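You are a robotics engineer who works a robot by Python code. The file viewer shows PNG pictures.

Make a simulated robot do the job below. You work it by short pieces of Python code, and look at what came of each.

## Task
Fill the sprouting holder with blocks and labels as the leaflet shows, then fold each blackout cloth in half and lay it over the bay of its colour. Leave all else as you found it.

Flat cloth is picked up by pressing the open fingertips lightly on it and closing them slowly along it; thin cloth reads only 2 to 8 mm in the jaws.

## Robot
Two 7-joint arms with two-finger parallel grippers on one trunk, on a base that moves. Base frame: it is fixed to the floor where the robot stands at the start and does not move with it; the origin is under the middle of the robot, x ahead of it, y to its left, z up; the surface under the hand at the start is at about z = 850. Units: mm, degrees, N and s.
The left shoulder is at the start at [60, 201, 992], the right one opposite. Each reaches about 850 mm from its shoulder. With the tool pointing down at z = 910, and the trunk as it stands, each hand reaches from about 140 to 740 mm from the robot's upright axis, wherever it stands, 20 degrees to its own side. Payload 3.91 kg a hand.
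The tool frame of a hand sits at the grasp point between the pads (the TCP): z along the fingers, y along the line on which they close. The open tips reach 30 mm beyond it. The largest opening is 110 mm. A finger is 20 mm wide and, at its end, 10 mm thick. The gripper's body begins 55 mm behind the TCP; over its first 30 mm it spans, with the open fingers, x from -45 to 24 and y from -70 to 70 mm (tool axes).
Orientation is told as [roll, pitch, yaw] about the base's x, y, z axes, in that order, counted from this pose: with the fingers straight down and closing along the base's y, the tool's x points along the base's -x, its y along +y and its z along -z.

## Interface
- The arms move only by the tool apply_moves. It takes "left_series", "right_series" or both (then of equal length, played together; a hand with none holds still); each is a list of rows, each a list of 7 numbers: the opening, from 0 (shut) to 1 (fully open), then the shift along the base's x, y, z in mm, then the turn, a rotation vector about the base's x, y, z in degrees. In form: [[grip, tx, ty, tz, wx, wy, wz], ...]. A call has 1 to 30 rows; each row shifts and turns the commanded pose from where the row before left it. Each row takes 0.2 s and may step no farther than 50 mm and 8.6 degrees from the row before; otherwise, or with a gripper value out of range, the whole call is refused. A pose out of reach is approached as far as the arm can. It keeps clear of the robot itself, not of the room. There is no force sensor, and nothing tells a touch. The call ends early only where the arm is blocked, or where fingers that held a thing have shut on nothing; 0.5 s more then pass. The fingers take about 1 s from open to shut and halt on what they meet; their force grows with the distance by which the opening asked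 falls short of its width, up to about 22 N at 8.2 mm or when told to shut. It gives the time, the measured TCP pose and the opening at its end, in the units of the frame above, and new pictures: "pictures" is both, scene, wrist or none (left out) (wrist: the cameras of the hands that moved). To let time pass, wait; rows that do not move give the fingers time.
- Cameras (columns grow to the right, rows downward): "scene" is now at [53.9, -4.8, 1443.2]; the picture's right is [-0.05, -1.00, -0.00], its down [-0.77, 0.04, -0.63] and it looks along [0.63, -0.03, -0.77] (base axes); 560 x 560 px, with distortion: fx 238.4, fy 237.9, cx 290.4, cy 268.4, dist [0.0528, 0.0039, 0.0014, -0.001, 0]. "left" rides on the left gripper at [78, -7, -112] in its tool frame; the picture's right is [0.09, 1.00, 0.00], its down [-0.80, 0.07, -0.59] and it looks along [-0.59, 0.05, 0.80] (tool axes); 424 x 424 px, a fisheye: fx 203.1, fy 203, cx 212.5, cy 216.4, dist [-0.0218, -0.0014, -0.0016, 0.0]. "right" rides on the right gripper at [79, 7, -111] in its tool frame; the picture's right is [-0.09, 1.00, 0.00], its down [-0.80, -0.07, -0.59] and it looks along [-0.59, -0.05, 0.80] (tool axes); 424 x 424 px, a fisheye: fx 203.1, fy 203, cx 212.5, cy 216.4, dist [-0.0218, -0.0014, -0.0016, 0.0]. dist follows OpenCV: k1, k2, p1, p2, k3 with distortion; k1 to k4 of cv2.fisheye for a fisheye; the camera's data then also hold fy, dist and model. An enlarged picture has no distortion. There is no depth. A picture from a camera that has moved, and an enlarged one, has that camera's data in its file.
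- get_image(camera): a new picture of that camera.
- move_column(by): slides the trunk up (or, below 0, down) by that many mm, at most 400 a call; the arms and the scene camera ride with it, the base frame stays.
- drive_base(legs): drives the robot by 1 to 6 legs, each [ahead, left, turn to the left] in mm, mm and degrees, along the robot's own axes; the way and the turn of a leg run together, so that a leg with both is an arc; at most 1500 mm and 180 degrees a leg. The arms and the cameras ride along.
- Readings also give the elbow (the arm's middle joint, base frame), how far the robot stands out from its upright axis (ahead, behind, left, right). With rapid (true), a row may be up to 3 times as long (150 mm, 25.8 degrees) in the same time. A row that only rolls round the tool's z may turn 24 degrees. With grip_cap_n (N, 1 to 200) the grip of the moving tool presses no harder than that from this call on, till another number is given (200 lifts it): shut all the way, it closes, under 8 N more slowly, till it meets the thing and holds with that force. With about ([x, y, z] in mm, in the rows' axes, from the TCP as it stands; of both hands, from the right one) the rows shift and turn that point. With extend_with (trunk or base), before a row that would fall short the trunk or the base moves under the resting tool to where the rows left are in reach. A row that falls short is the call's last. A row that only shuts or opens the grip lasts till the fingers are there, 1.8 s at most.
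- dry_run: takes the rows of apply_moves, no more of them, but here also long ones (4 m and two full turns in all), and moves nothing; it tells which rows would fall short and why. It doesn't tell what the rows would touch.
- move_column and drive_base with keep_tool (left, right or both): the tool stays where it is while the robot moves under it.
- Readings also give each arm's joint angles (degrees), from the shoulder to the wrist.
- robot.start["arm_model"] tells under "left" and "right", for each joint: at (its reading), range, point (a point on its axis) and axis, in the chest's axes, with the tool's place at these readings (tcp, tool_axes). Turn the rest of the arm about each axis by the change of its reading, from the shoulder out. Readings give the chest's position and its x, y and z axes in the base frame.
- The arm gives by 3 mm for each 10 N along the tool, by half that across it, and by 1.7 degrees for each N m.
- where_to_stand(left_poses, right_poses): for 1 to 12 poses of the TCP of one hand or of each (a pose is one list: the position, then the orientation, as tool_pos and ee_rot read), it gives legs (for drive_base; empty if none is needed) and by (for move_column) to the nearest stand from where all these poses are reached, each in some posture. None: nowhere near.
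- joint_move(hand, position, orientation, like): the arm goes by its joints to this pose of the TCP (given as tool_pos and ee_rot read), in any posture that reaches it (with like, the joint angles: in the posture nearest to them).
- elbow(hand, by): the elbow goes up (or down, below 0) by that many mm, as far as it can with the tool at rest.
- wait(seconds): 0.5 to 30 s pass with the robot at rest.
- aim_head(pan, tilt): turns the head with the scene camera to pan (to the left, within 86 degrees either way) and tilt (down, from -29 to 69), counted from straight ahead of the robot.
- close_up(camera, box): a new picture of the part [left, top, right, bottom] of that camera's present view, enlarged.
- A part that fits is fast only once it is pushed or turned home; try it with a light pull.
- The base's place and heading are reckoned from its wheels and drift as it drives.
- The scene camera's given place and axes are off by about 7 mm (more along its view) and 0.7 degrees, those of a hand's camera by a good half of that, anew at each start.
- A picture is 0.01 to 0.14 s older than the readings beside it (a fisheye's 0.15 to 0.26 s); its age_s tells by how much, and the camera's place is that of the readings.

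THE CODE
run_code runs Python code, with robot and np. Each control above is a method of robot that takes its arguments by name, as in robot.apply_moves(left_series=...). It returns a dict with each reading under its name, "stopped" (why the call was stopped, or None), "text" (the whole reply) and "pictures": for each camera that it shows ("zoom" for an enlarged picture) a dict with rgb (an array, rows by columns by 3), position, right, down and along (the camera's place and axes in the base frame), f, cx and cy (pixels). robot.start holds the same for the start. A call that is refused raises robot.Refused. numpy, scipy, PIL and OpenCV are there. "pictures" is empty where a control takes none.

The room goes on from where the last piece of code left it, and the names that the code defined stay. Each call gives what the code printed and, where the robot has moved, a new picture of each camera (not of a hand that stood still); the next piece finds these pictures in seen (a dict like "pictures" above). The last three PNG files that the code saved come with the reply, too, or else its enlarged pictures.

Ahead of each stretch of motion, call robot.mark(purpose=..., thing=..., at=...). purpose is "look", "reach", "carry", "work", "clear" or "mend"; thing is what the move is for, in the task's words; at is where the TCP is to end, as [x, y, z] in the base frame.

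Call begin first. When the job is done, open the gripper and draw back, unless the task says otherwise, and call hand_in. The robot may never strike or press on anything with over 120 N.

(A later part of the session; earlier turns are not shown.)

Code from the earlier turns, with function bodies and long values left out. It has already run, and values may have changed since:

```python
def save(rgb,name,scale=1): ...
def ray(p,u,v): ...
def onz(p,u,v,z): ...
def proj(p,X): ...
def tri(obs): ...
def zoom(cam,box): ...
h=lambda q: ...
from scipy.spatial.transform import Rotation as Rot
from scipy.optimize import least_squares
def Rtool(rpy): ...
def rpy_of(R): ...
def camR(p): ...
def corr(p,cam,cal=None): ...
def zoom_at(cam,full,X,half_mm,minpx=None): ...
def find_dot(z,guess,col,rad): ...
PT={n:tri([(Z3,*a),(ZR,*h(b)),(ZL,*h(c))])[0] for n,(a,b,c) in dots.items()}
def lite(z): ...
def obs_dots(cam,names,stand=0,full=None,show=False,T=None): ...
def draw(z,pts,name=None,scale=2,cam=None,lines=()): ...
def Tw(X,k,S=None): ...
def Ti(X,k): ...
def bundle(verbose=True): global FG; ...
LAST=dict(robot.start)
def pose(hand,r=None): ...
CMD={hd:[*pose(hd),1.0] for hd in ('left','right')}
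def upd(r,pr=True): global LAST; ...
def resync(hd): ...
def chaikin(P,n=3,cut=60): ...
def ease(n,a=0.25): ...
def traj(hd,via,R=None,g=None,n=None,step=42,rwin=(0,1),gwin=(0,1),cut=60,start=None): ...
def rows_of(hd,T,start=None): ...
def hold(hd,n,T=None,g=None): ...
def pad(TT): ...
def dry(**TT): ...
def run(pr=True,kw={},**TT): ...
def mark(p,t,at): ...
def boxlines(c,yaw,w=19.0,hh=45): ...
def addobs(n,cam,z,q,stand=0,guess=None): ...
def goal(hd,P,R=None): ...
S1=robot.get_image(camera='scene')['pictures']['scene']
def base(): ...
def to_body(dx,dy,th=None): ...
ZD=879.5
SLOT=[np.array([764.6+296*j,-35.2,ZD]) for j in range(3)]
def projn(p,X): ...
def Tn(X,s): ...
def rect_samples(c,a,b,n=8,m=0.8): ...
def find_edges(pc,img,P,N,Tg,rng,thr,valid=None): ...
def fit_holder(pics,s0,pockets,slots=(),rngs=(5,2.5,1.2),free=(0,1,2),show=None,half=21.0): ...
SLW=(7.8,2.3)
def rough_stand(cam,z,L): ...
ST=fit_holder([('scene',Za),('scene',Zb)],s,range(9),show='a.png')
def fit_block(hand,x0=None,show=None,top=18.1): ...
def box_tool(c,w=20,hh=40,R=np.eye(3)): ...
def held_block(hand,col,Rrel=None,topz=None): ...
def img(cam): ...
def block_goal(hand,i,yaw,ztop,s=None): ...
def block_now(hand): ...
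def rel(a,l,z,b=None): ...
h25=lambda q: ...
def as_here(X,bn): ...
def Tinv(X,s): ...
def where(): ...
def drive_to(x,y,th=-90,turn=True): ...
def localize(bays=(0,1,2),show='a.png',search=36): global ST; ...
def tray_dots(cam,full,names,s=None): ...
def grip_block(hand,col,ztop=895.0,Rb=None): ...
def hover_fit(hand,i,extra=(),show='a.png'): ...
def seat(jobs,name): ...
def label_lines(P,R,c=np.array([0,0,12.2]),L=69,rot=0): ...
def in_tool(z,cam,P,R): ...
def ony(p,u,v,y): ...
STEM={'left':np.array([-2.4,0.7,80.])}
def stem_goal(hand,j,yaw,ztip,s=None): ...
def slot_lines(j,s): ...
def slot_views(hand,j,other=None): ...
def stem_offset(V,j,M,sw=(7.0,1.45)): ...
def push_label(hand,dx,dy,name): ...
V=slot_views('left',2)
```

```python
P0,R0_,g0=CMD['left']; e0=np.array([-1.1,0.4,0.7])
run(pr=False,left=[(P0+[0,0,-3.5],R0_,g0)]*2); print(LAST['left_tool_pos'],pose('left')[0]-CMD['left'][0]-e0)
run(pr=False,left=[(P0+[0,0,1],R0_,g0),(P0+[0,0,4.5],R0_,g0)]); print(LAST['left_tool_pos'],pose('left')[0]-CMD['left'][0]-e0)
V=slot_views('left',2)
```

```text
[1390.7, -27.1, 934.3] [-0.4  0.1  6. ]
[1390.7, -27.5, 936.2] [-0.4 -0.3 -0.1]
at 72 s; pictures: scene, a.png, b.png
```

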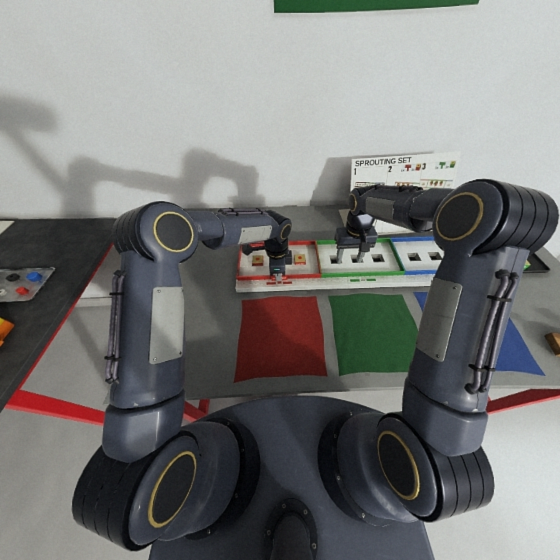

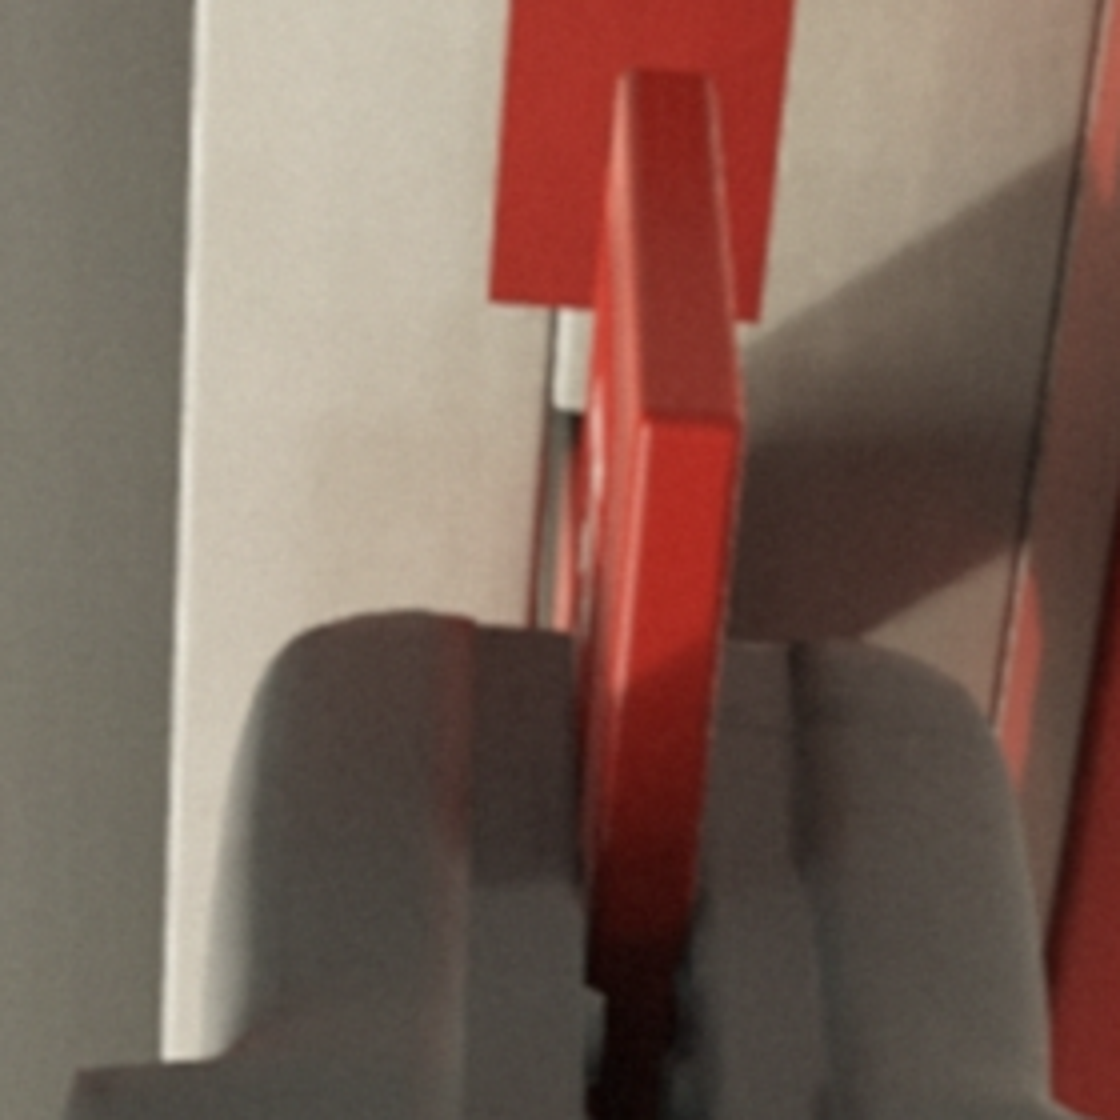

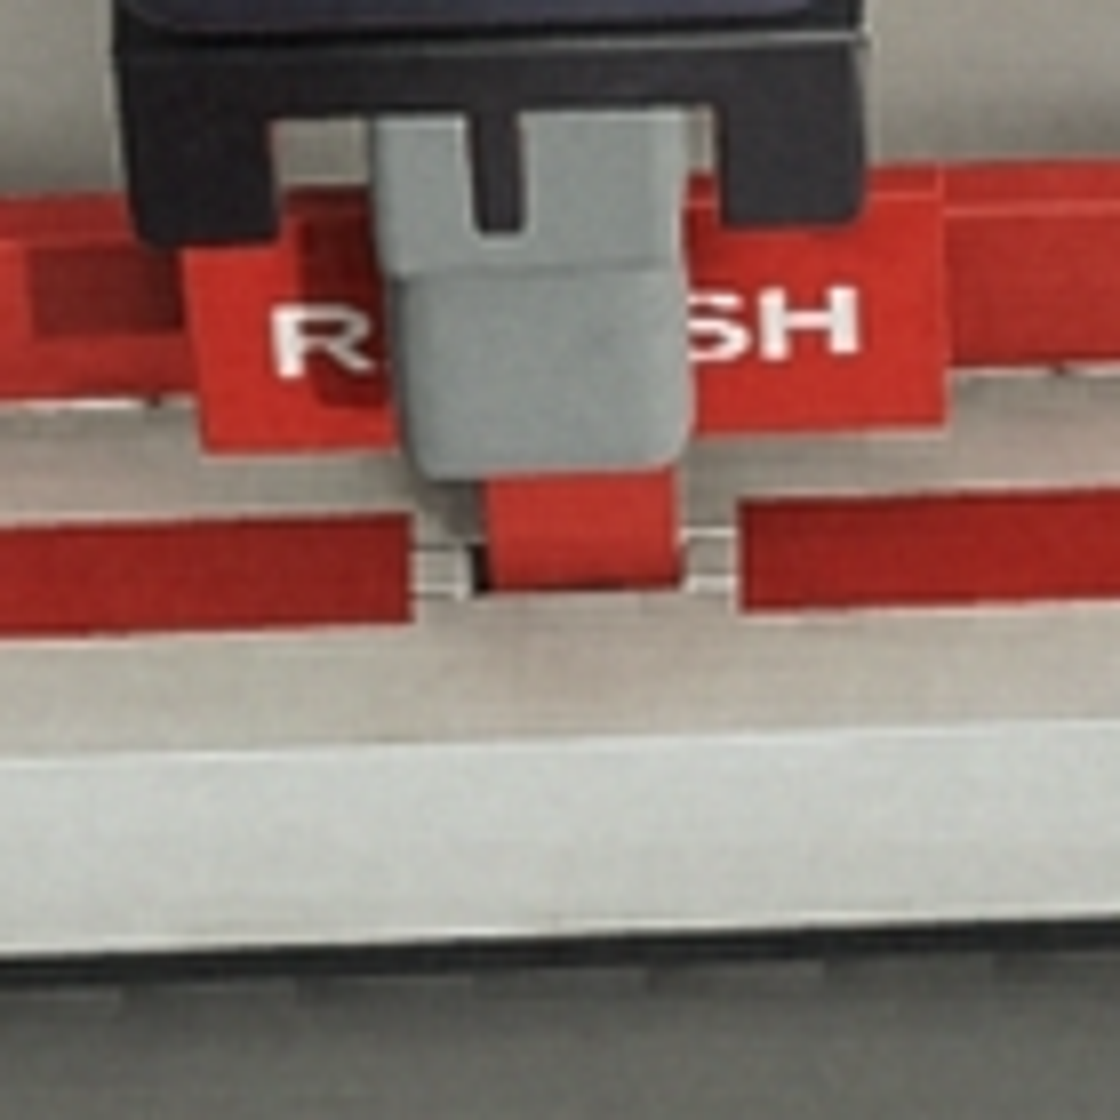

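```python
mark('clear','radish label',rel(440,130,1020))
run(pr=False,left=traj('left',CMD['left'][0]+[0,0,-2.7],n=1))
run(pr=False,left=hold('left',1,g=0.2))
TL=traj('left',[CMD['left'][0]+[0,0,80],rel(430,130,1030)],g=0.3,gwin=(0.3,1),cut=35)
run(left=TL)
def wts(L=(),R_=()):
    kw={}
    if L: kw['left_poses']=[[float(v) for v in list(Tn(p,ST))+[0,0,y]] for p,y in L]
    if R_: kw['right_poses']=[[float(v) for v in list(Tn(p,ST))+[0,0,y]] for p,y in R_]
    r=robot.where_to_stand(**kw); print(r['text'][:400]); return r
print(where())
wts(R_=[([546,-274,913],-90)])
wts(R_=[([546,-274,913],-90),([1140,-137,913],-90),([477,-214,913],-62)])
wts(R_=[([546,-274,913],-90)],L=[([492,-91,913],-90)])
wts(R_=[([1200,-274,913],-90)],L=[([1500,-274,913],-90)])
wts(R_=[([1200,-380,1100],-90)],L=[([1500,-380,1100],-90)])
cS=corr(S1,'scene'); print('plate outline',[onz(cS,u,v,945) for u,v in [(290,395),(250,399),(215,410),(185,428),(330,397),(365,405),(385,412),(150,555),(436,555)]])
save(zoom('scene',[230,225,340,300])['rgb'],'a.png',1.5)
```

```text
t 75.3 stopped None base [1366.9, 519.3, -89.4] chest [1367.5, 514.9, 1110.9]
  left [1500.1, 90.9, 1031.1] [0.2, -0.1, -179.4] w 32.4 q [-7.1, 26.9, 12.8, 105.7, -29.4, 58.1, -53.2] elb [1657.0, 309.0, 1401.0]
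  right [1160.1, -42.6, 999.1] [-0.1, -0.1, -88.0] w 55.0 q [-6.3, 42.0, -6.4, 78.6, -18.2, 61.1, 9.3] elb [1107.0, 229.0, 1355.0]
  err left [-1.3  0.2  1.1] [-0.3 -0.   0.1]
[1338.6  511.   -89.9]
legs: [[150.0, -600.0, 0.0], [0.0, 0.0, 30.0]]
by: -200.0
legs: [[150.0, -525.0, 0.0], [0.0, 0.0, 60.0]]
by: -200.0
legs: None
by: None
legs: [[150.0, 0.0, 0.0]]
by: -200.0
legs: None
by: None
plate outline [array([178.1,  -6.8, 945. ]), array([174.8,  84.9, 945. ]), array([158.2, 160.6, 945. ]), array([130. , 217.9, 945. ]), array([170.2, -98.5, 945. ]), array([ 151.8, -174.5,  945. ]), array([ 137.6, -214.8,  945. ]), array([-31.3, 228.9, 945. ]), array([ -52.7, -233.3,  945. ])]
at 75 s; pictures: scene, left, a.png
```

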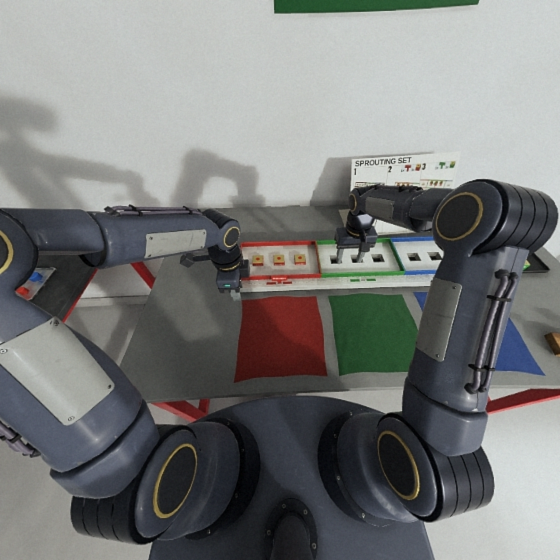

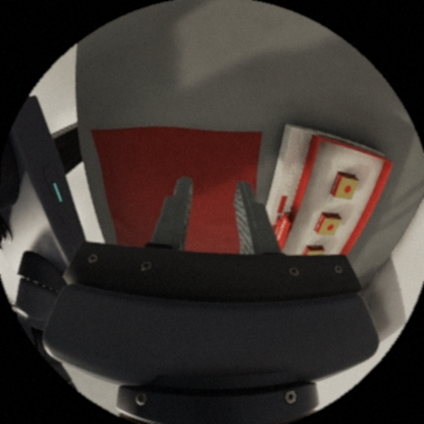

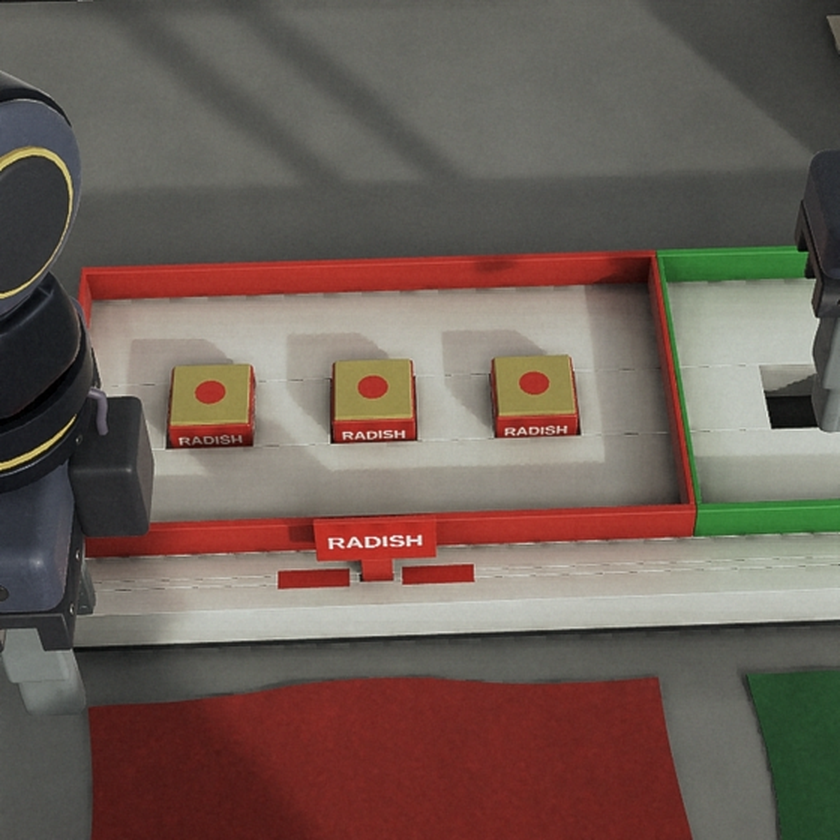

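```python
fl=img('left'); z=dict(fl); z['rgb']=(255*(fl['rgb']/255.)**0.6)[80:280,0:130]; save(z['rgb'],'a.png',5)
pc=corr(fl,'left'); b=base()
def on_front(u,v,ahead):
    t=np.radians(b[2]); n=np.array([np.cos(t),np.sin(t),0]); o=pc['position']; d=ray(pc,u,v)
    X=o+d*(ahead-(o-[b[0],b[1],0])@n)/(d@n); return np.array([*to_body(X[0]-b[0],X[1]-b[1]),X[2]])
for u in range(40,80,3): print(u,fl['rgb'][192,u],on_front(u,192,183))
```

```text
40 [35 32 35] [183.   86.5 944.1]
43 [32 30 30] [183.   82.8 937.9]
46 [35 33 35] [183.   79.  931.7]
49 [31 29 30] [183.   75.1 925.2]
52 [29 29 28] [183.   71.  918.5]
55 [31 47 47] [183.   66.9 911.6]
58 [ 86 123 118] [183.   62.6 904.5]
61 [25 32 32] [183.   58.2 897.2]
64 [32 32 34] [183.   53.6 889.5]
67 [32 31 32] [183.   48.9 881.7]
70 [95 91 87] [183.   44.  873.5]
73 [202 198 188] [183.  39. 865.]
76 [202 197 186] [183.   33.7 856.1]
79 [200 196 184] [183.   28.3 846.9]
at 75 s; pictures: a.png
```

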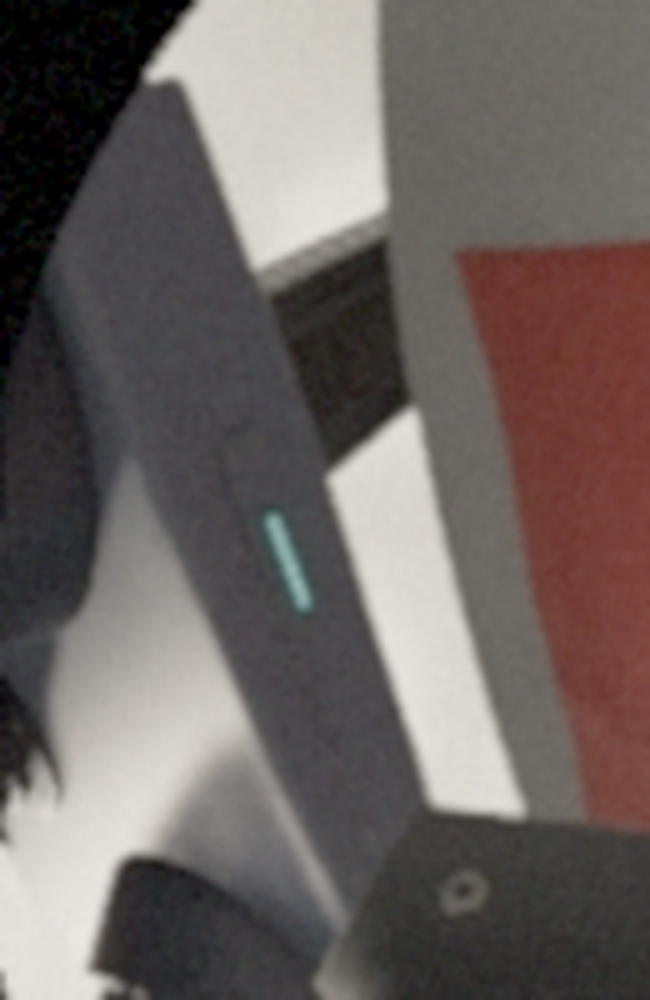

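```python
mark('reach','pea block',Tn([902,-60,1029],ST))
upd(robot.move_column(by=30),False)
drive_to(855,545,-65)
full=localize(bays=(0,1))
```

```text
t 79.3 stopped None base [872.3, 548.0, -65.4] chest [872.8, 547.7, 1141.7]
  left [1166.1, 213.5, 1060.5] [0.0, -0.1, -155.5] w 32.4 q [-6.7, 27.2, 13.2, 105.6, -29.7, 58.3, -53.1] elb [1221.0, 475.0, 1430.0]
  right [909.4, -46.1, 1028.9] [-0.1, -0.1, -64.1] w 55.0 q [-6.2, 42.2, -6.3, 78.6, -18.3, 60.9, 9.4] elb [750.0, 180.0, 1386.0]
world [844.3 544.4 -65.9]
holder fit [17.08, 5.42, -0.01, 0.0] n 196 mad 0.15 by side [(48, -0.17), (54, -0.16), (48, -0.02), (46, -0.04)]
world [855.1 542.6 -65.4]
at 79 s; pictures: scene, right, left, a.png
```

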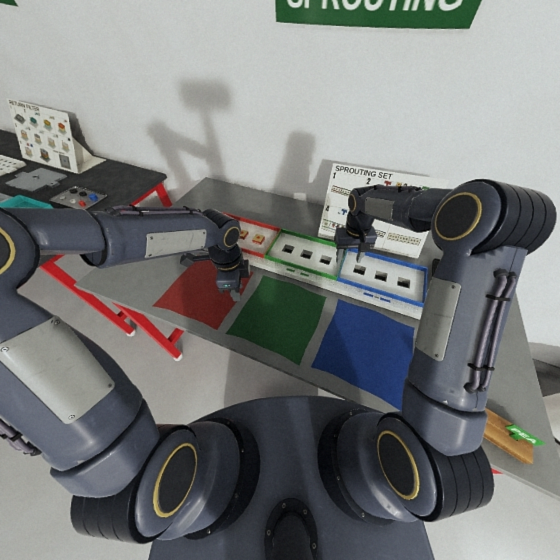

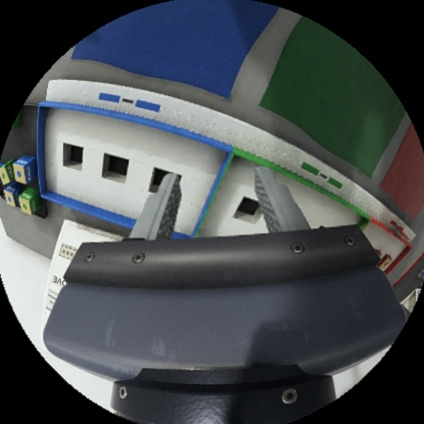

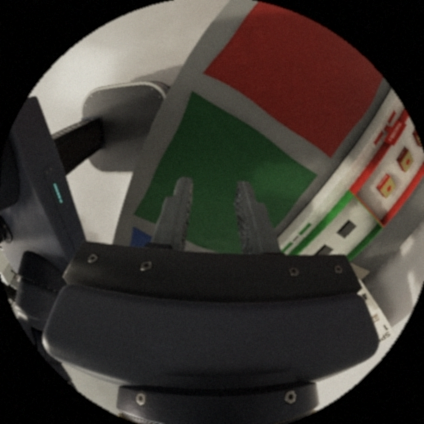

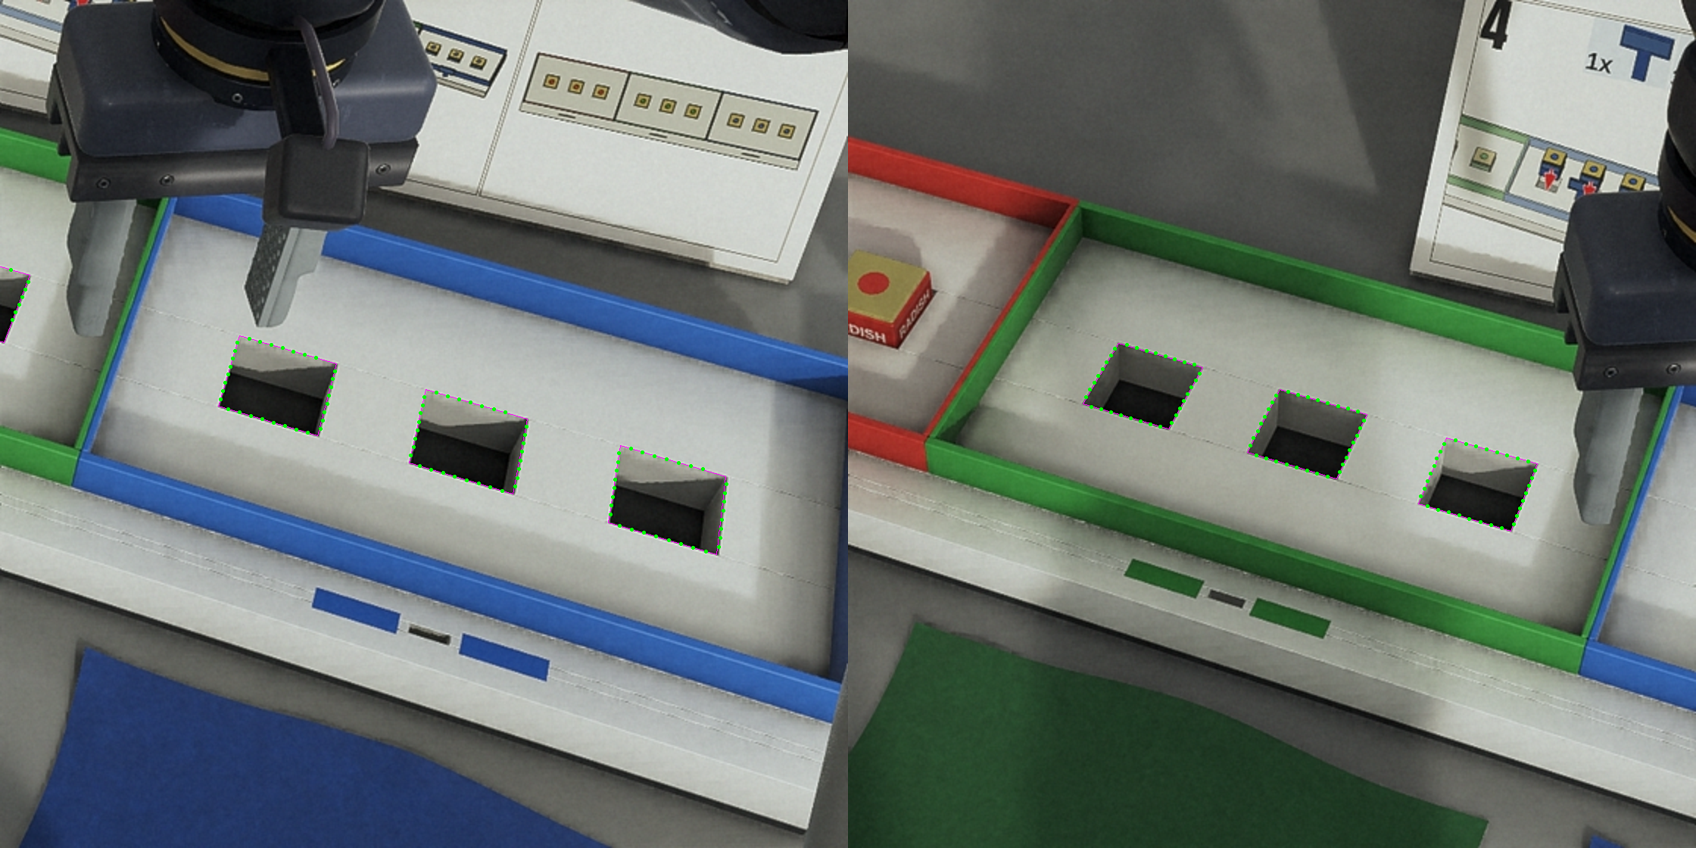

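```python
def dry_long(hd,poses):
    P,R,g=CMD[hd]; T=[(np.array(p,float),Rtool([0,0,y]) if np.isscalar(y) else y,g) for p,y in poses]
    r=robot.dry_run(**{hd+'_series':rows_of(hd,T)}); print(r['text'][:600])
sh=np.array([0,88.6,0]); W=lambda p:Tn(np.array(p,float),ST)+sh
for nm,L in dict(G2=[([477,-214,1000],-62),([477,-214,913],-62),([477,-214,1000],-62),([1140,-137,1000],-90),([1140,-137,913],-90)],
  G3=[([546,-274,1000],0),([546,-274,913],0),([546,-274,1000],0),([1060,-137,1000],0),([1060,-137,913],0)],
  B=[([413,-235,1000],0),([413,-235,913],0),([484,-274,1000],0),([484,-274,913],0)],
  LG=[([600,100,1020],-12),([411,229,1020],-12),([411,229,934],-12),([411,229,1020],-12),([1060,-35,1020],0),([1060,-35,934],0)],
  LB=[([600,100,1020],-12),([539,206,1020],-12),([539,206,934],-12),([539,206,1020],-12),([765,-35,1020],0),([765,-35,934],0)]).items():
    print(nm,end=': '); dry_long('right',[(W(p),y) for p,y in L])
```

```text
G2: every row is in reach
G3: every row is in reach
B: every row is in reach
LG: every row is in reach
LB: every row is in reach
at 79 s; pictures: scene
```

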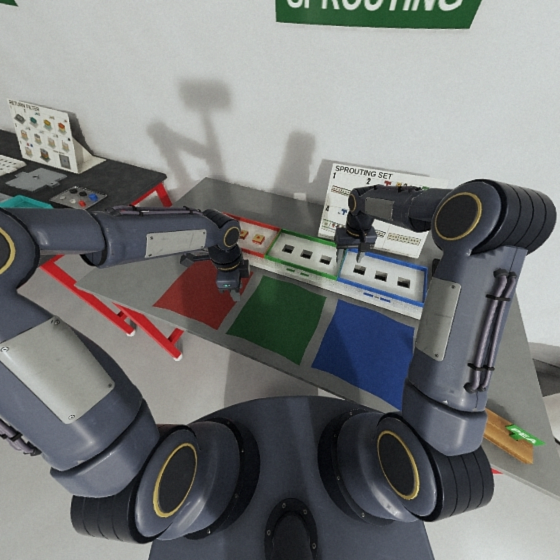

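```python
mark('reach','pea block',Tn([892,-140,1029],ST))
drive_to(855,455,turn=False)
full=localize(bays=(0,1),search=16)
tray_dots('right',img('right'),['G2','G3','B3','G1'])
```

```text
t 80.7 stopped None base [867.6, 465.2, -65.5] chest [870.8, 459.4, 1141.7]
  left [1164.2, 125.5, 1060.5] [-0.1, 0.0, -155.4] w 32.4 q [-6.8, 27.3, 13.2, 105.6, -29.7, 58.3, -53.1] elb [1220.0, 388.0, 1430.0]
  right [907.8, -134.5, 1028.4] [-0.1, -0.1, -64.0] w 55.0 q [-6.2, 42.2, -6.3, 78.6, -18.3, 61.0, 9.3] elb [749.0, 92.0, 1386.0]
world [850.4 459.8 -65.5]
holder fit [16.85, 3.38, -0.04, 0.0] n 189 mad 0.15 by side [(48, -0.15), (48, -0.17), (48, -0.05), (45, -0.14)]
world [850.4 461.9 -65.5]
right G3 [ 567.5 -269.6  895. ] vs map [4.9 1.3 0.7]
right B3 [ 568.2 -190.6  895. ] vs map [4.8 0.2 0.6]
at 81 s; pictures: scene, right, left, a.png
```

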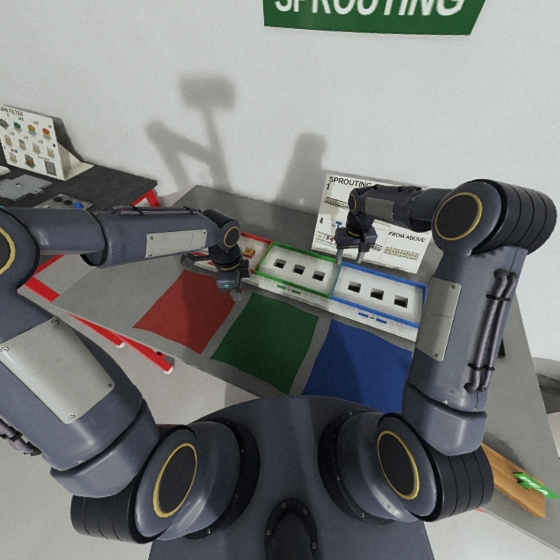

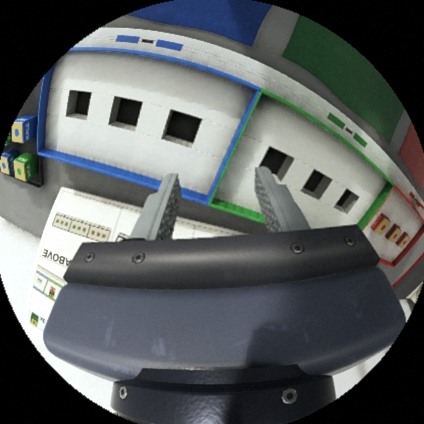

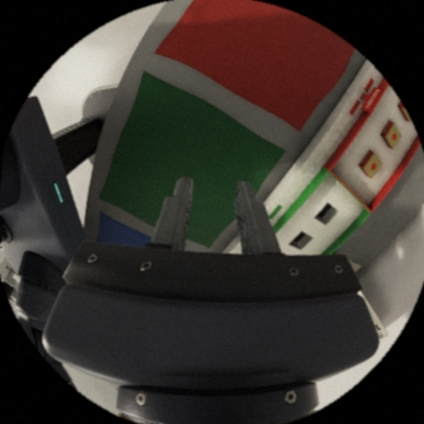

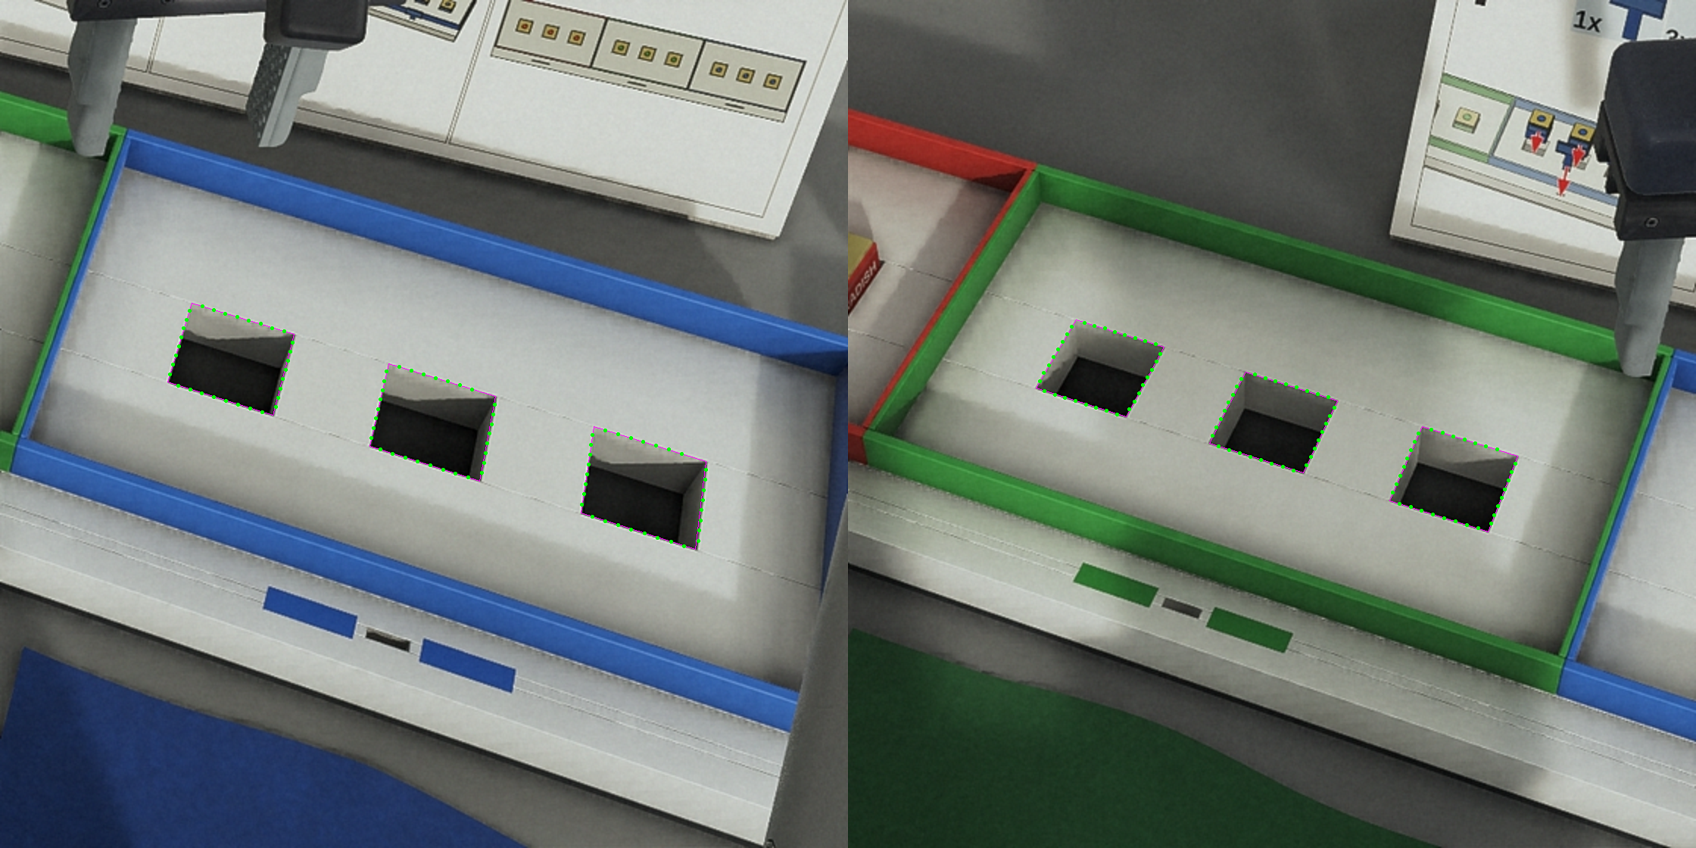

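```python
def fit_top(cam,X,yaw,show='a.png'):
    z=zoom_at(cam,img(cam),X,48); pc=corr(z,cam); rgb=z['rgb'].astype(float); f=-(np.minimum(rgb[...,0],rgb[...,1])-rgb[...,2])/(rgb.sum(2)+30)*300
    P,N,Tg=rect_samples(np.zeros(3),18.3,18.3,n=10); x=np.array([X[0],X[1],yaw,1.0])
    def T(p,x,v=False): 
        Rz=Rot.from_euler('z',x[2],degrees=True).as_matrix(); return p@Rz.T if v else (p*x[3])@Rz.T+[x[0],x[1],X[2]]
    for rng in (6,3,1.5):
        o,n,k,ok=find_edges(pc,f,T(P,x),T(N,x,1),T(Tg,x,1),rng,2)
        sol=least_squares(lambda y:np.r_[((projn(pc,T(P[ok],y))-o[ok])*n[ok]).sum(1)/k[ok],(y[3]-1)*3],x,loss='cauchy',f_scale=max(rng/4,.3)); x=sol.x
    print('top',np.round(x,2).tolist(),'vs map',x[:2]-X[:2],'n',ok.sum(),'mad',np.median(np.abs(sol.fun)).round(2))
    if show: draw(z,[],show,cam=cam,lines=boxlines([x[0],x[1],X[2]],x[2],18.3*x[3],40))
    return np.array([x[0],x[1],X[2]]),x[2]
def to_hover(hand,name,yaw,via=(),open_mm=50):
    X=Tn(PT[name],ST); X[2]=975
    g=goal(hand,X,Rtool([0,0,yaw+ST[2]])); T=traj(hand,list(via)+[g[0]+[0,0,40],g[0]],g[1],g=open_mm/110,cut=50,rwin=(0.12,0.95))
    r=robot.dry_run(**{hand+'_series':rows_of(hand,T)})
    if 'every row' not in r['text']: print(r['text']); return None
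    mark('reach',{'G':'pea','B':'kale'}[name[0]]+' block',[X[0],X[1],913]); run(**{hand:T}); X[2]=895.0
    return fit_top(hand,X,yaw+ST[2])
res=to_hover('right','G2',-62)
```

```text
t 83.9 stopped None base [867.6, 465.3, -65.5] chest [869.6, 459.8, 1141.7]
  left [1163.2, 125.9, 1061.0] [0.0, 0.0, -155.4] w 32.4 q [-6.7, 27.2, 13.2, 105.6, -29.7, 58.3, -53.1] elb [1220.0, 388.0, 1430.0]
  right [494.1, -210.4, 974.8] [-0.1, 0.2, -61.9] w 49.1 q [40.9, 45.4, -6.8, 55.3, -10.3, 65.5, -45.3] elb [579.0, 63.0, 1311.0]
  err right [-0.6  0.6 -0.2] [0.1 0.2 0.1]
top [495.51, -209.71, -64.37, 1.01] vs map [0.8 1.3] n 40 mad 0.07
at 84 s; pictures: scene, right, a.png
```

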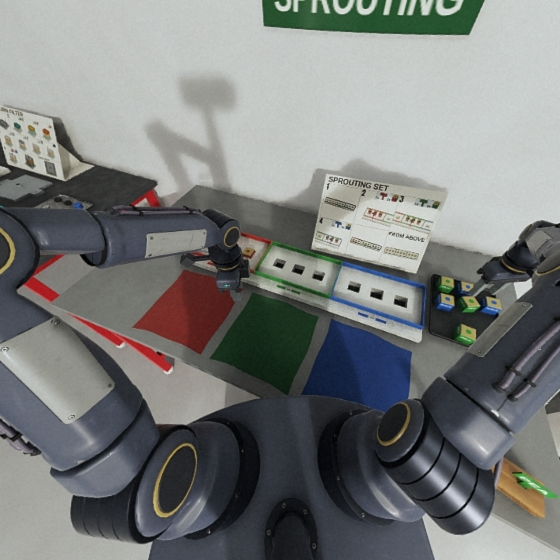

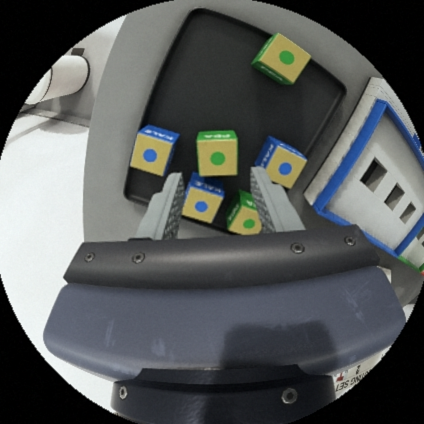

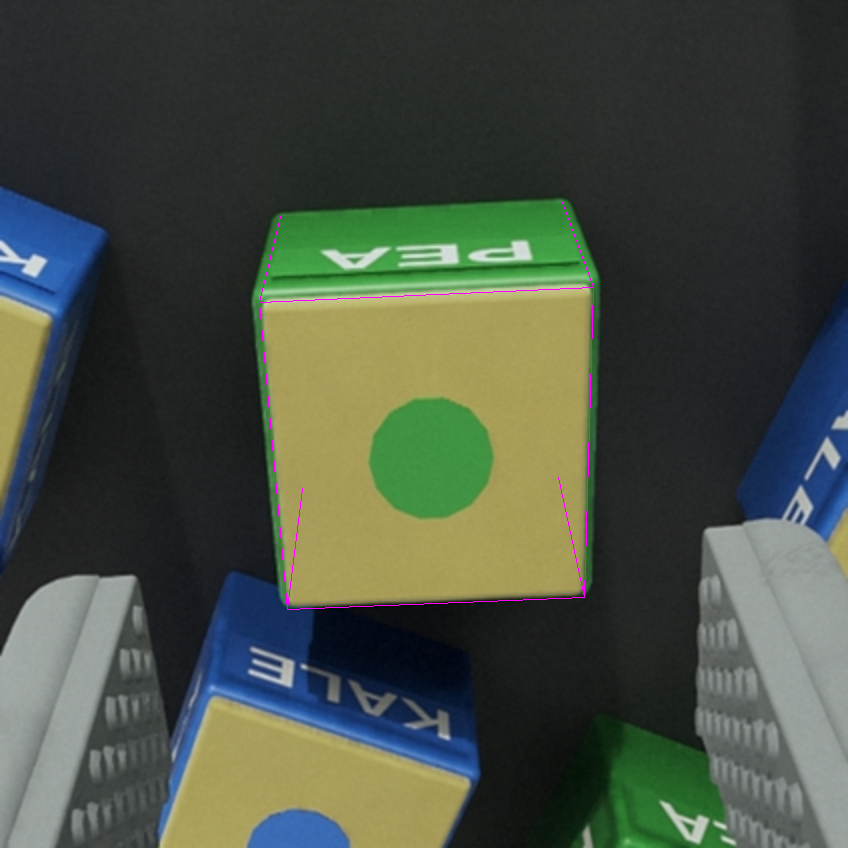

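```python
def pick_carry(hand,name,res,i,yaw,extra=()):
    X,yw=res; nm={'G':'pea','B':'kale'}[name[0]]+' block'
    g=goal(hand,[X[0],X[1],913],Rtool([0,0,yw])); run(pr=False,**{hand:traj(hand,g[0],g[1],n=4)})
    e=pose(hand)[0]-CMD[hand][0]; print('at grasp',LAST[hand+'_tool_pos'],'err',e)
    if e[2]>3: print('BLOCKED'); return None
    grip_block(hand,name[0])
    if not 37.5<LAST[hand+'_width']<41: print('BAD WIDTH'); return None
    g=goal(hand,*block_goal(hand,i,yaw,957)); P0=CMD[hand][0]
    T=traj(hand,[P0+[0,0,92],g[0]+[0,0,32],g[0]],g[1],cut=42,rwin=(0.12,0.9))
    r=robot.dry_run(**{hand+'_series':rows_of(hand,T)})
    if 'every row' not in r['text']: print(r['text']); return None
    mark('carry',nm,g[0]); run(**{hand:T}); held_block(hand,name[0])
    return hover_fit(hand,i,extra)
SR=pick_carry('right','G2',res,5,-90,extra=(4,))
```

```text
at grasp [495.4, -209.9, 912.8] err [-0.7  0.4 -0.4]
width 39.0
right block in tool [-0.01, 0.29, 18.6] was [0.0, 0.0, 18.6]
t 92.0 stopped None base [867.6, 465.3, -65.5] chest [871.5, 460.0, 1141.7]
  left [1164.7, 126.6, 1060.8] [0.0, -0.1, -155.4] w 32.4 q [-6.8, 27.1, 13.2, 105.7, -29.7, 58.2, -53.0] elb [1220.0, 389.0, 1431.0]
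  right [1156.7, -134.7, 975.2] [-0.2, 0.2, -89.6] w 39.0 q [-21.5, 82.8, -10.9, 22.0, -8.1, 82.4, 45.4] elb [934.0, 83.0, 1224.0]
  err right [-0.9 -0.5  0. ] [-0.   0.1  0.3]
right block in tool [-0.03, 0.26, 18.6] was [-0.01, 0.29, 18.6]
holder fit [15.55, 3.64, -0.04, 0.0] n 45 mad 0.18 by side [(10, -0.3), (11, -0.18), (16, -0.07), (8, -0.3)]
right pocket [1156.1 -133.6  879.5] vs scene [-1.3  0.3  0. ] block off [ 0.8 -1.1 77.1]
at 92 s; pictures: scene, right, a.png
```

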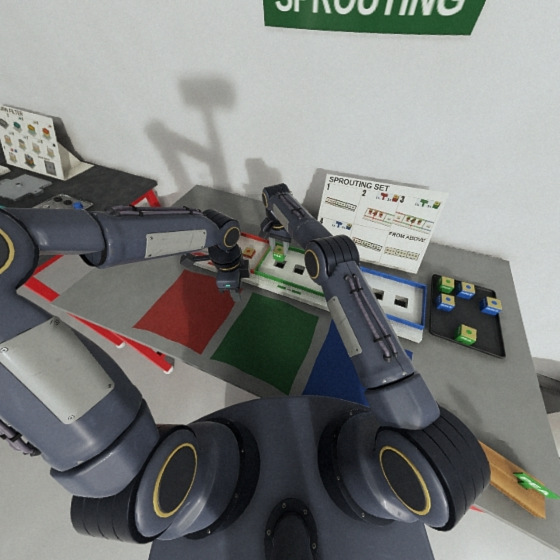

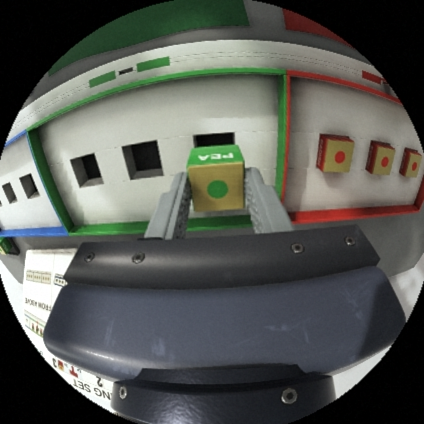

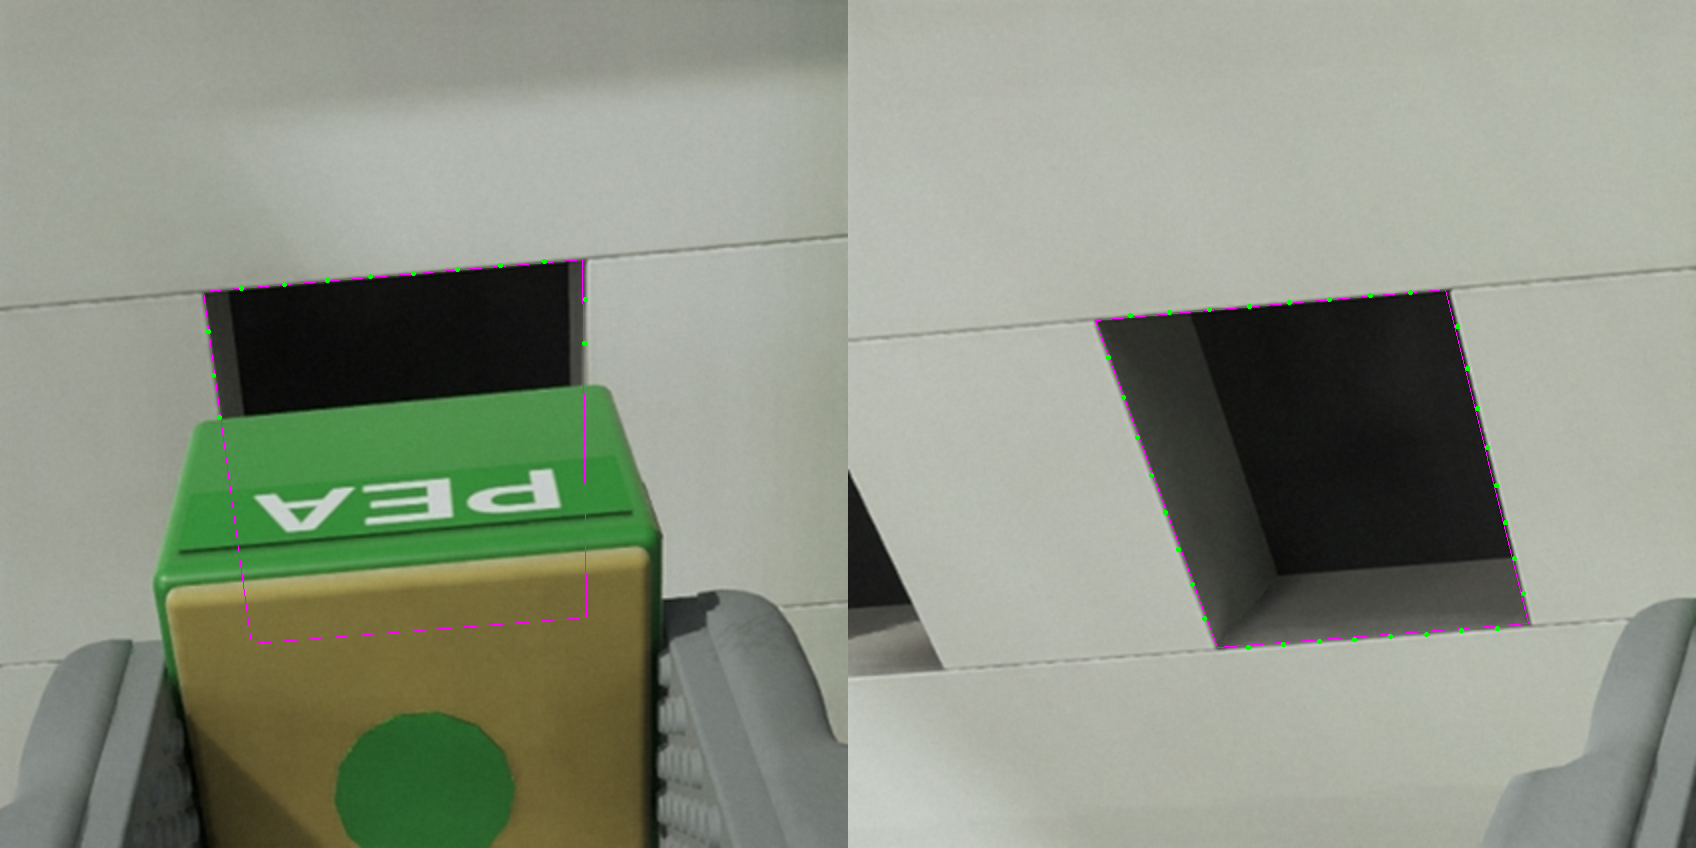

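```python
X=Tn(PT['G1'],ST); X[2]=895; _,y1=fit_top('scene',X,-97,show=None)
ok=seat({'right':(5,-90,SR,'G')},'pea block')
if ok: res=to_hover('right','G1',y1,via=[CMD['right'][0]+[0,0,85]],open_mm=54)
```

```text
top [509.82, -86.09, -95.35, 1.09] vs map [0.6 2. ] n 38 mad 0.1
right block in tool [-0.2, 0.15, 18.6] was [-0.03, 0.26, 18.6]
right mouth: off [ 0.7  0.2 34. ] lag [0.8 0.4 0.5]
right block in tool [-0.07, 0.26, 18.6] was [-0.2, 0.15, 18.6]
right seat: off [ 0.7  0.8 16.5] lag [1.4 1.1 2.5]
t 100.5 stopped None base [867.6, 465.3, -65.5] chest [869.7, 460.2, 1141.7]
  left [1163.3, 126.0, 1061.0] [0.0, 0.0, -155.4] w 32.4 q [-6.7, 27.3, 13.2, 105.5, -29.7, 58.3, -53.1] elb [1220.0, 388.0, 1430.0]
  right [509.5, -87.9, 974.9] [-0.1, 0.0, -95.4] w 55.0 q [33.5, 28.1, -20.2, 90.4, -4.6, 47.4, -17.5] elb [599.0, 126.0, 1392.0]
  err right [-1.5  0.  -0.2] [-0.1  0.2  0.1]
top [510.8, -87.97, -95.37, 1.02] vs map [1.5 0.1] n 40 mad 0.13
at 101 s; pictures: scene, right, a.png
```

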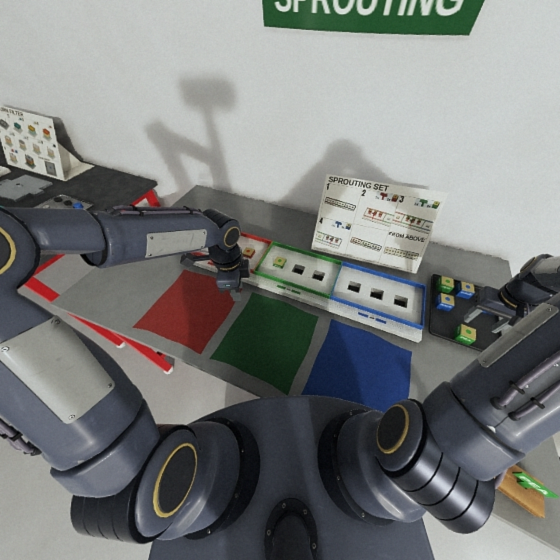

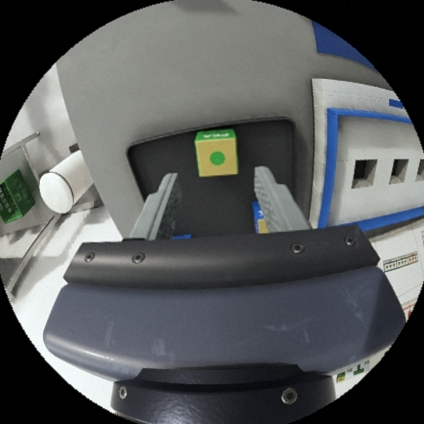

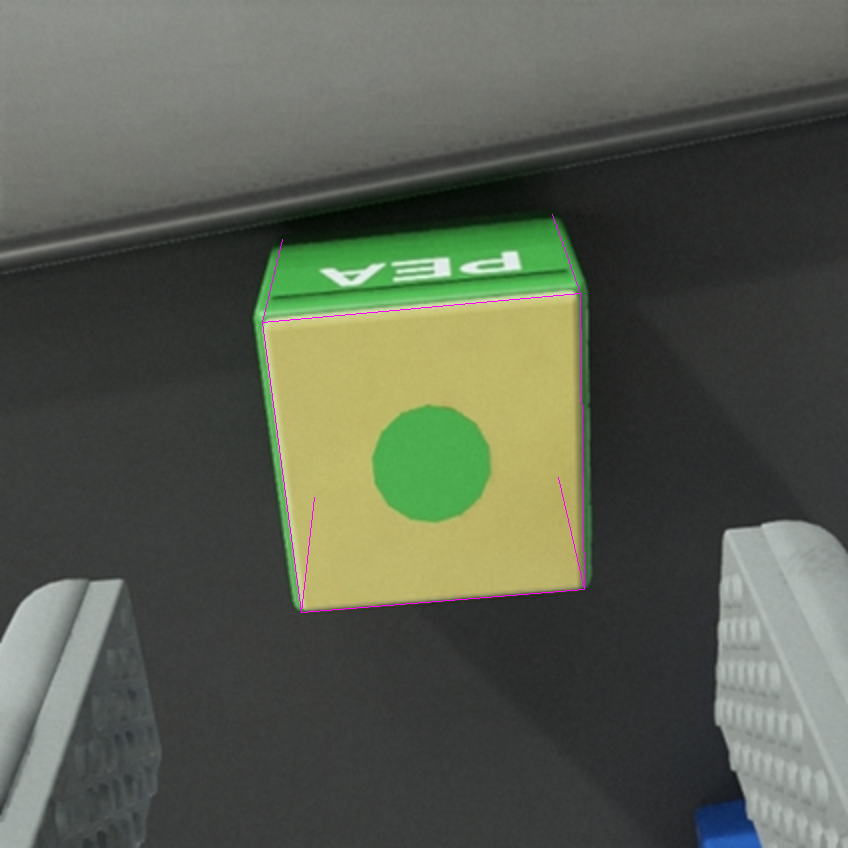

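```python
SR=pick_carry('right','G1',res,4,-90,extra=(3,))
if SR is not None and np.abs(SR-ST)[:2].max()<2.5:
    ok=seat({'right':(4,-90,SR,'G')},'pea block')
    if ok: res=to_hover('right','G3',-0.7,via=[CMD['right'][0]+[0,0,85],Tn([640,-190,1010],ST)],open_mm=54)
```

```text
at grasp [511.4, -88.2, 912.8] err [-0.9 -0.2 -0.4]
width 39.0
right block in tool [0.17, -1.06, 17.7] was [0.0, 0.0, 17.7]
t 107.3 stopped None base [867.6, 465.3, -65.5] chest [871.4, 460.0, 1141.7]
  left [1164.6, 126.5, 1060.8] [0.0, -0.1, -155.4] w 32.4 q [-6.8, 27.1, 13.2, 105.7, -29.7, 58.2, -53.0] elb [1220.0, 389.0, 1431.0]
  right [1079.1, -134.3, 974.5] [0.3, 0.0, -90.1] w 39.0 q [-19.8, 66.9, -12.8, 51.8, -8.2, 66.8, 42.5] elb [882.0, 80.0, 1303.0]
  err right [ 0.1 -0.3 -0.7] [-0.  -0.1 -0. ]
right block in tool [0.14, 0.22, 17.7] was [0.17, -1.06, 17.7]
holder fit [17.09, 3.89, -0.04, 0.0] n 45 mad 0.15 by side [(11, -0.46), (11, -0.14), (16, -0.06), (7, -0.44)]
right pocket [1077.6 -133.3  879.5] vs scene [0.2 0.5 0. ] block off [ 1.8 -0.9 77.3]
right block in tool [0.4, 0.22, 17.7] was [0.14, 0.22, 17.7]
right mouth: off [-0.6  0.1 33.6] lag [-0.6 -0.2  0.1]
right block in tool [0.27, 0.18, 17.7] was [0.4, 0.22, 17.7]
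right seat: off [ 0.1 -0.2 16.4] lag [-0.3 -0.2  2. ]
t 115.1 stopped None base [867.6, 465.3, -65.5] chest [869.8, 459.7, 1142.3]
  left [1163.2, 125.9, 1061.0] [0.0, 0.0, -155.4] w 32.4 q [-6.8, 27.3, 13.2, 105.7, -29.8, 58.2, -53.0] elb [1220.0, 388.0, 1431.0]
  right [563.5, -271.4, 974.8] [0.1, -0.1, -0.7] w 55.0 q [37.7, 55.4, 5.2, 39.2, -21.2, 74.6, -96.1] elb [599.0, 30.0, 1265.0]
  err right [ 0.1 -0.3 -0.8] [-0.  -0.1 -0. ]
top [565.55, -270.64, 0.56, 1.03] vs map [2.9 0.3] n 40 mad 0.27
at 115 s; pictures: scene, right, a.png
```

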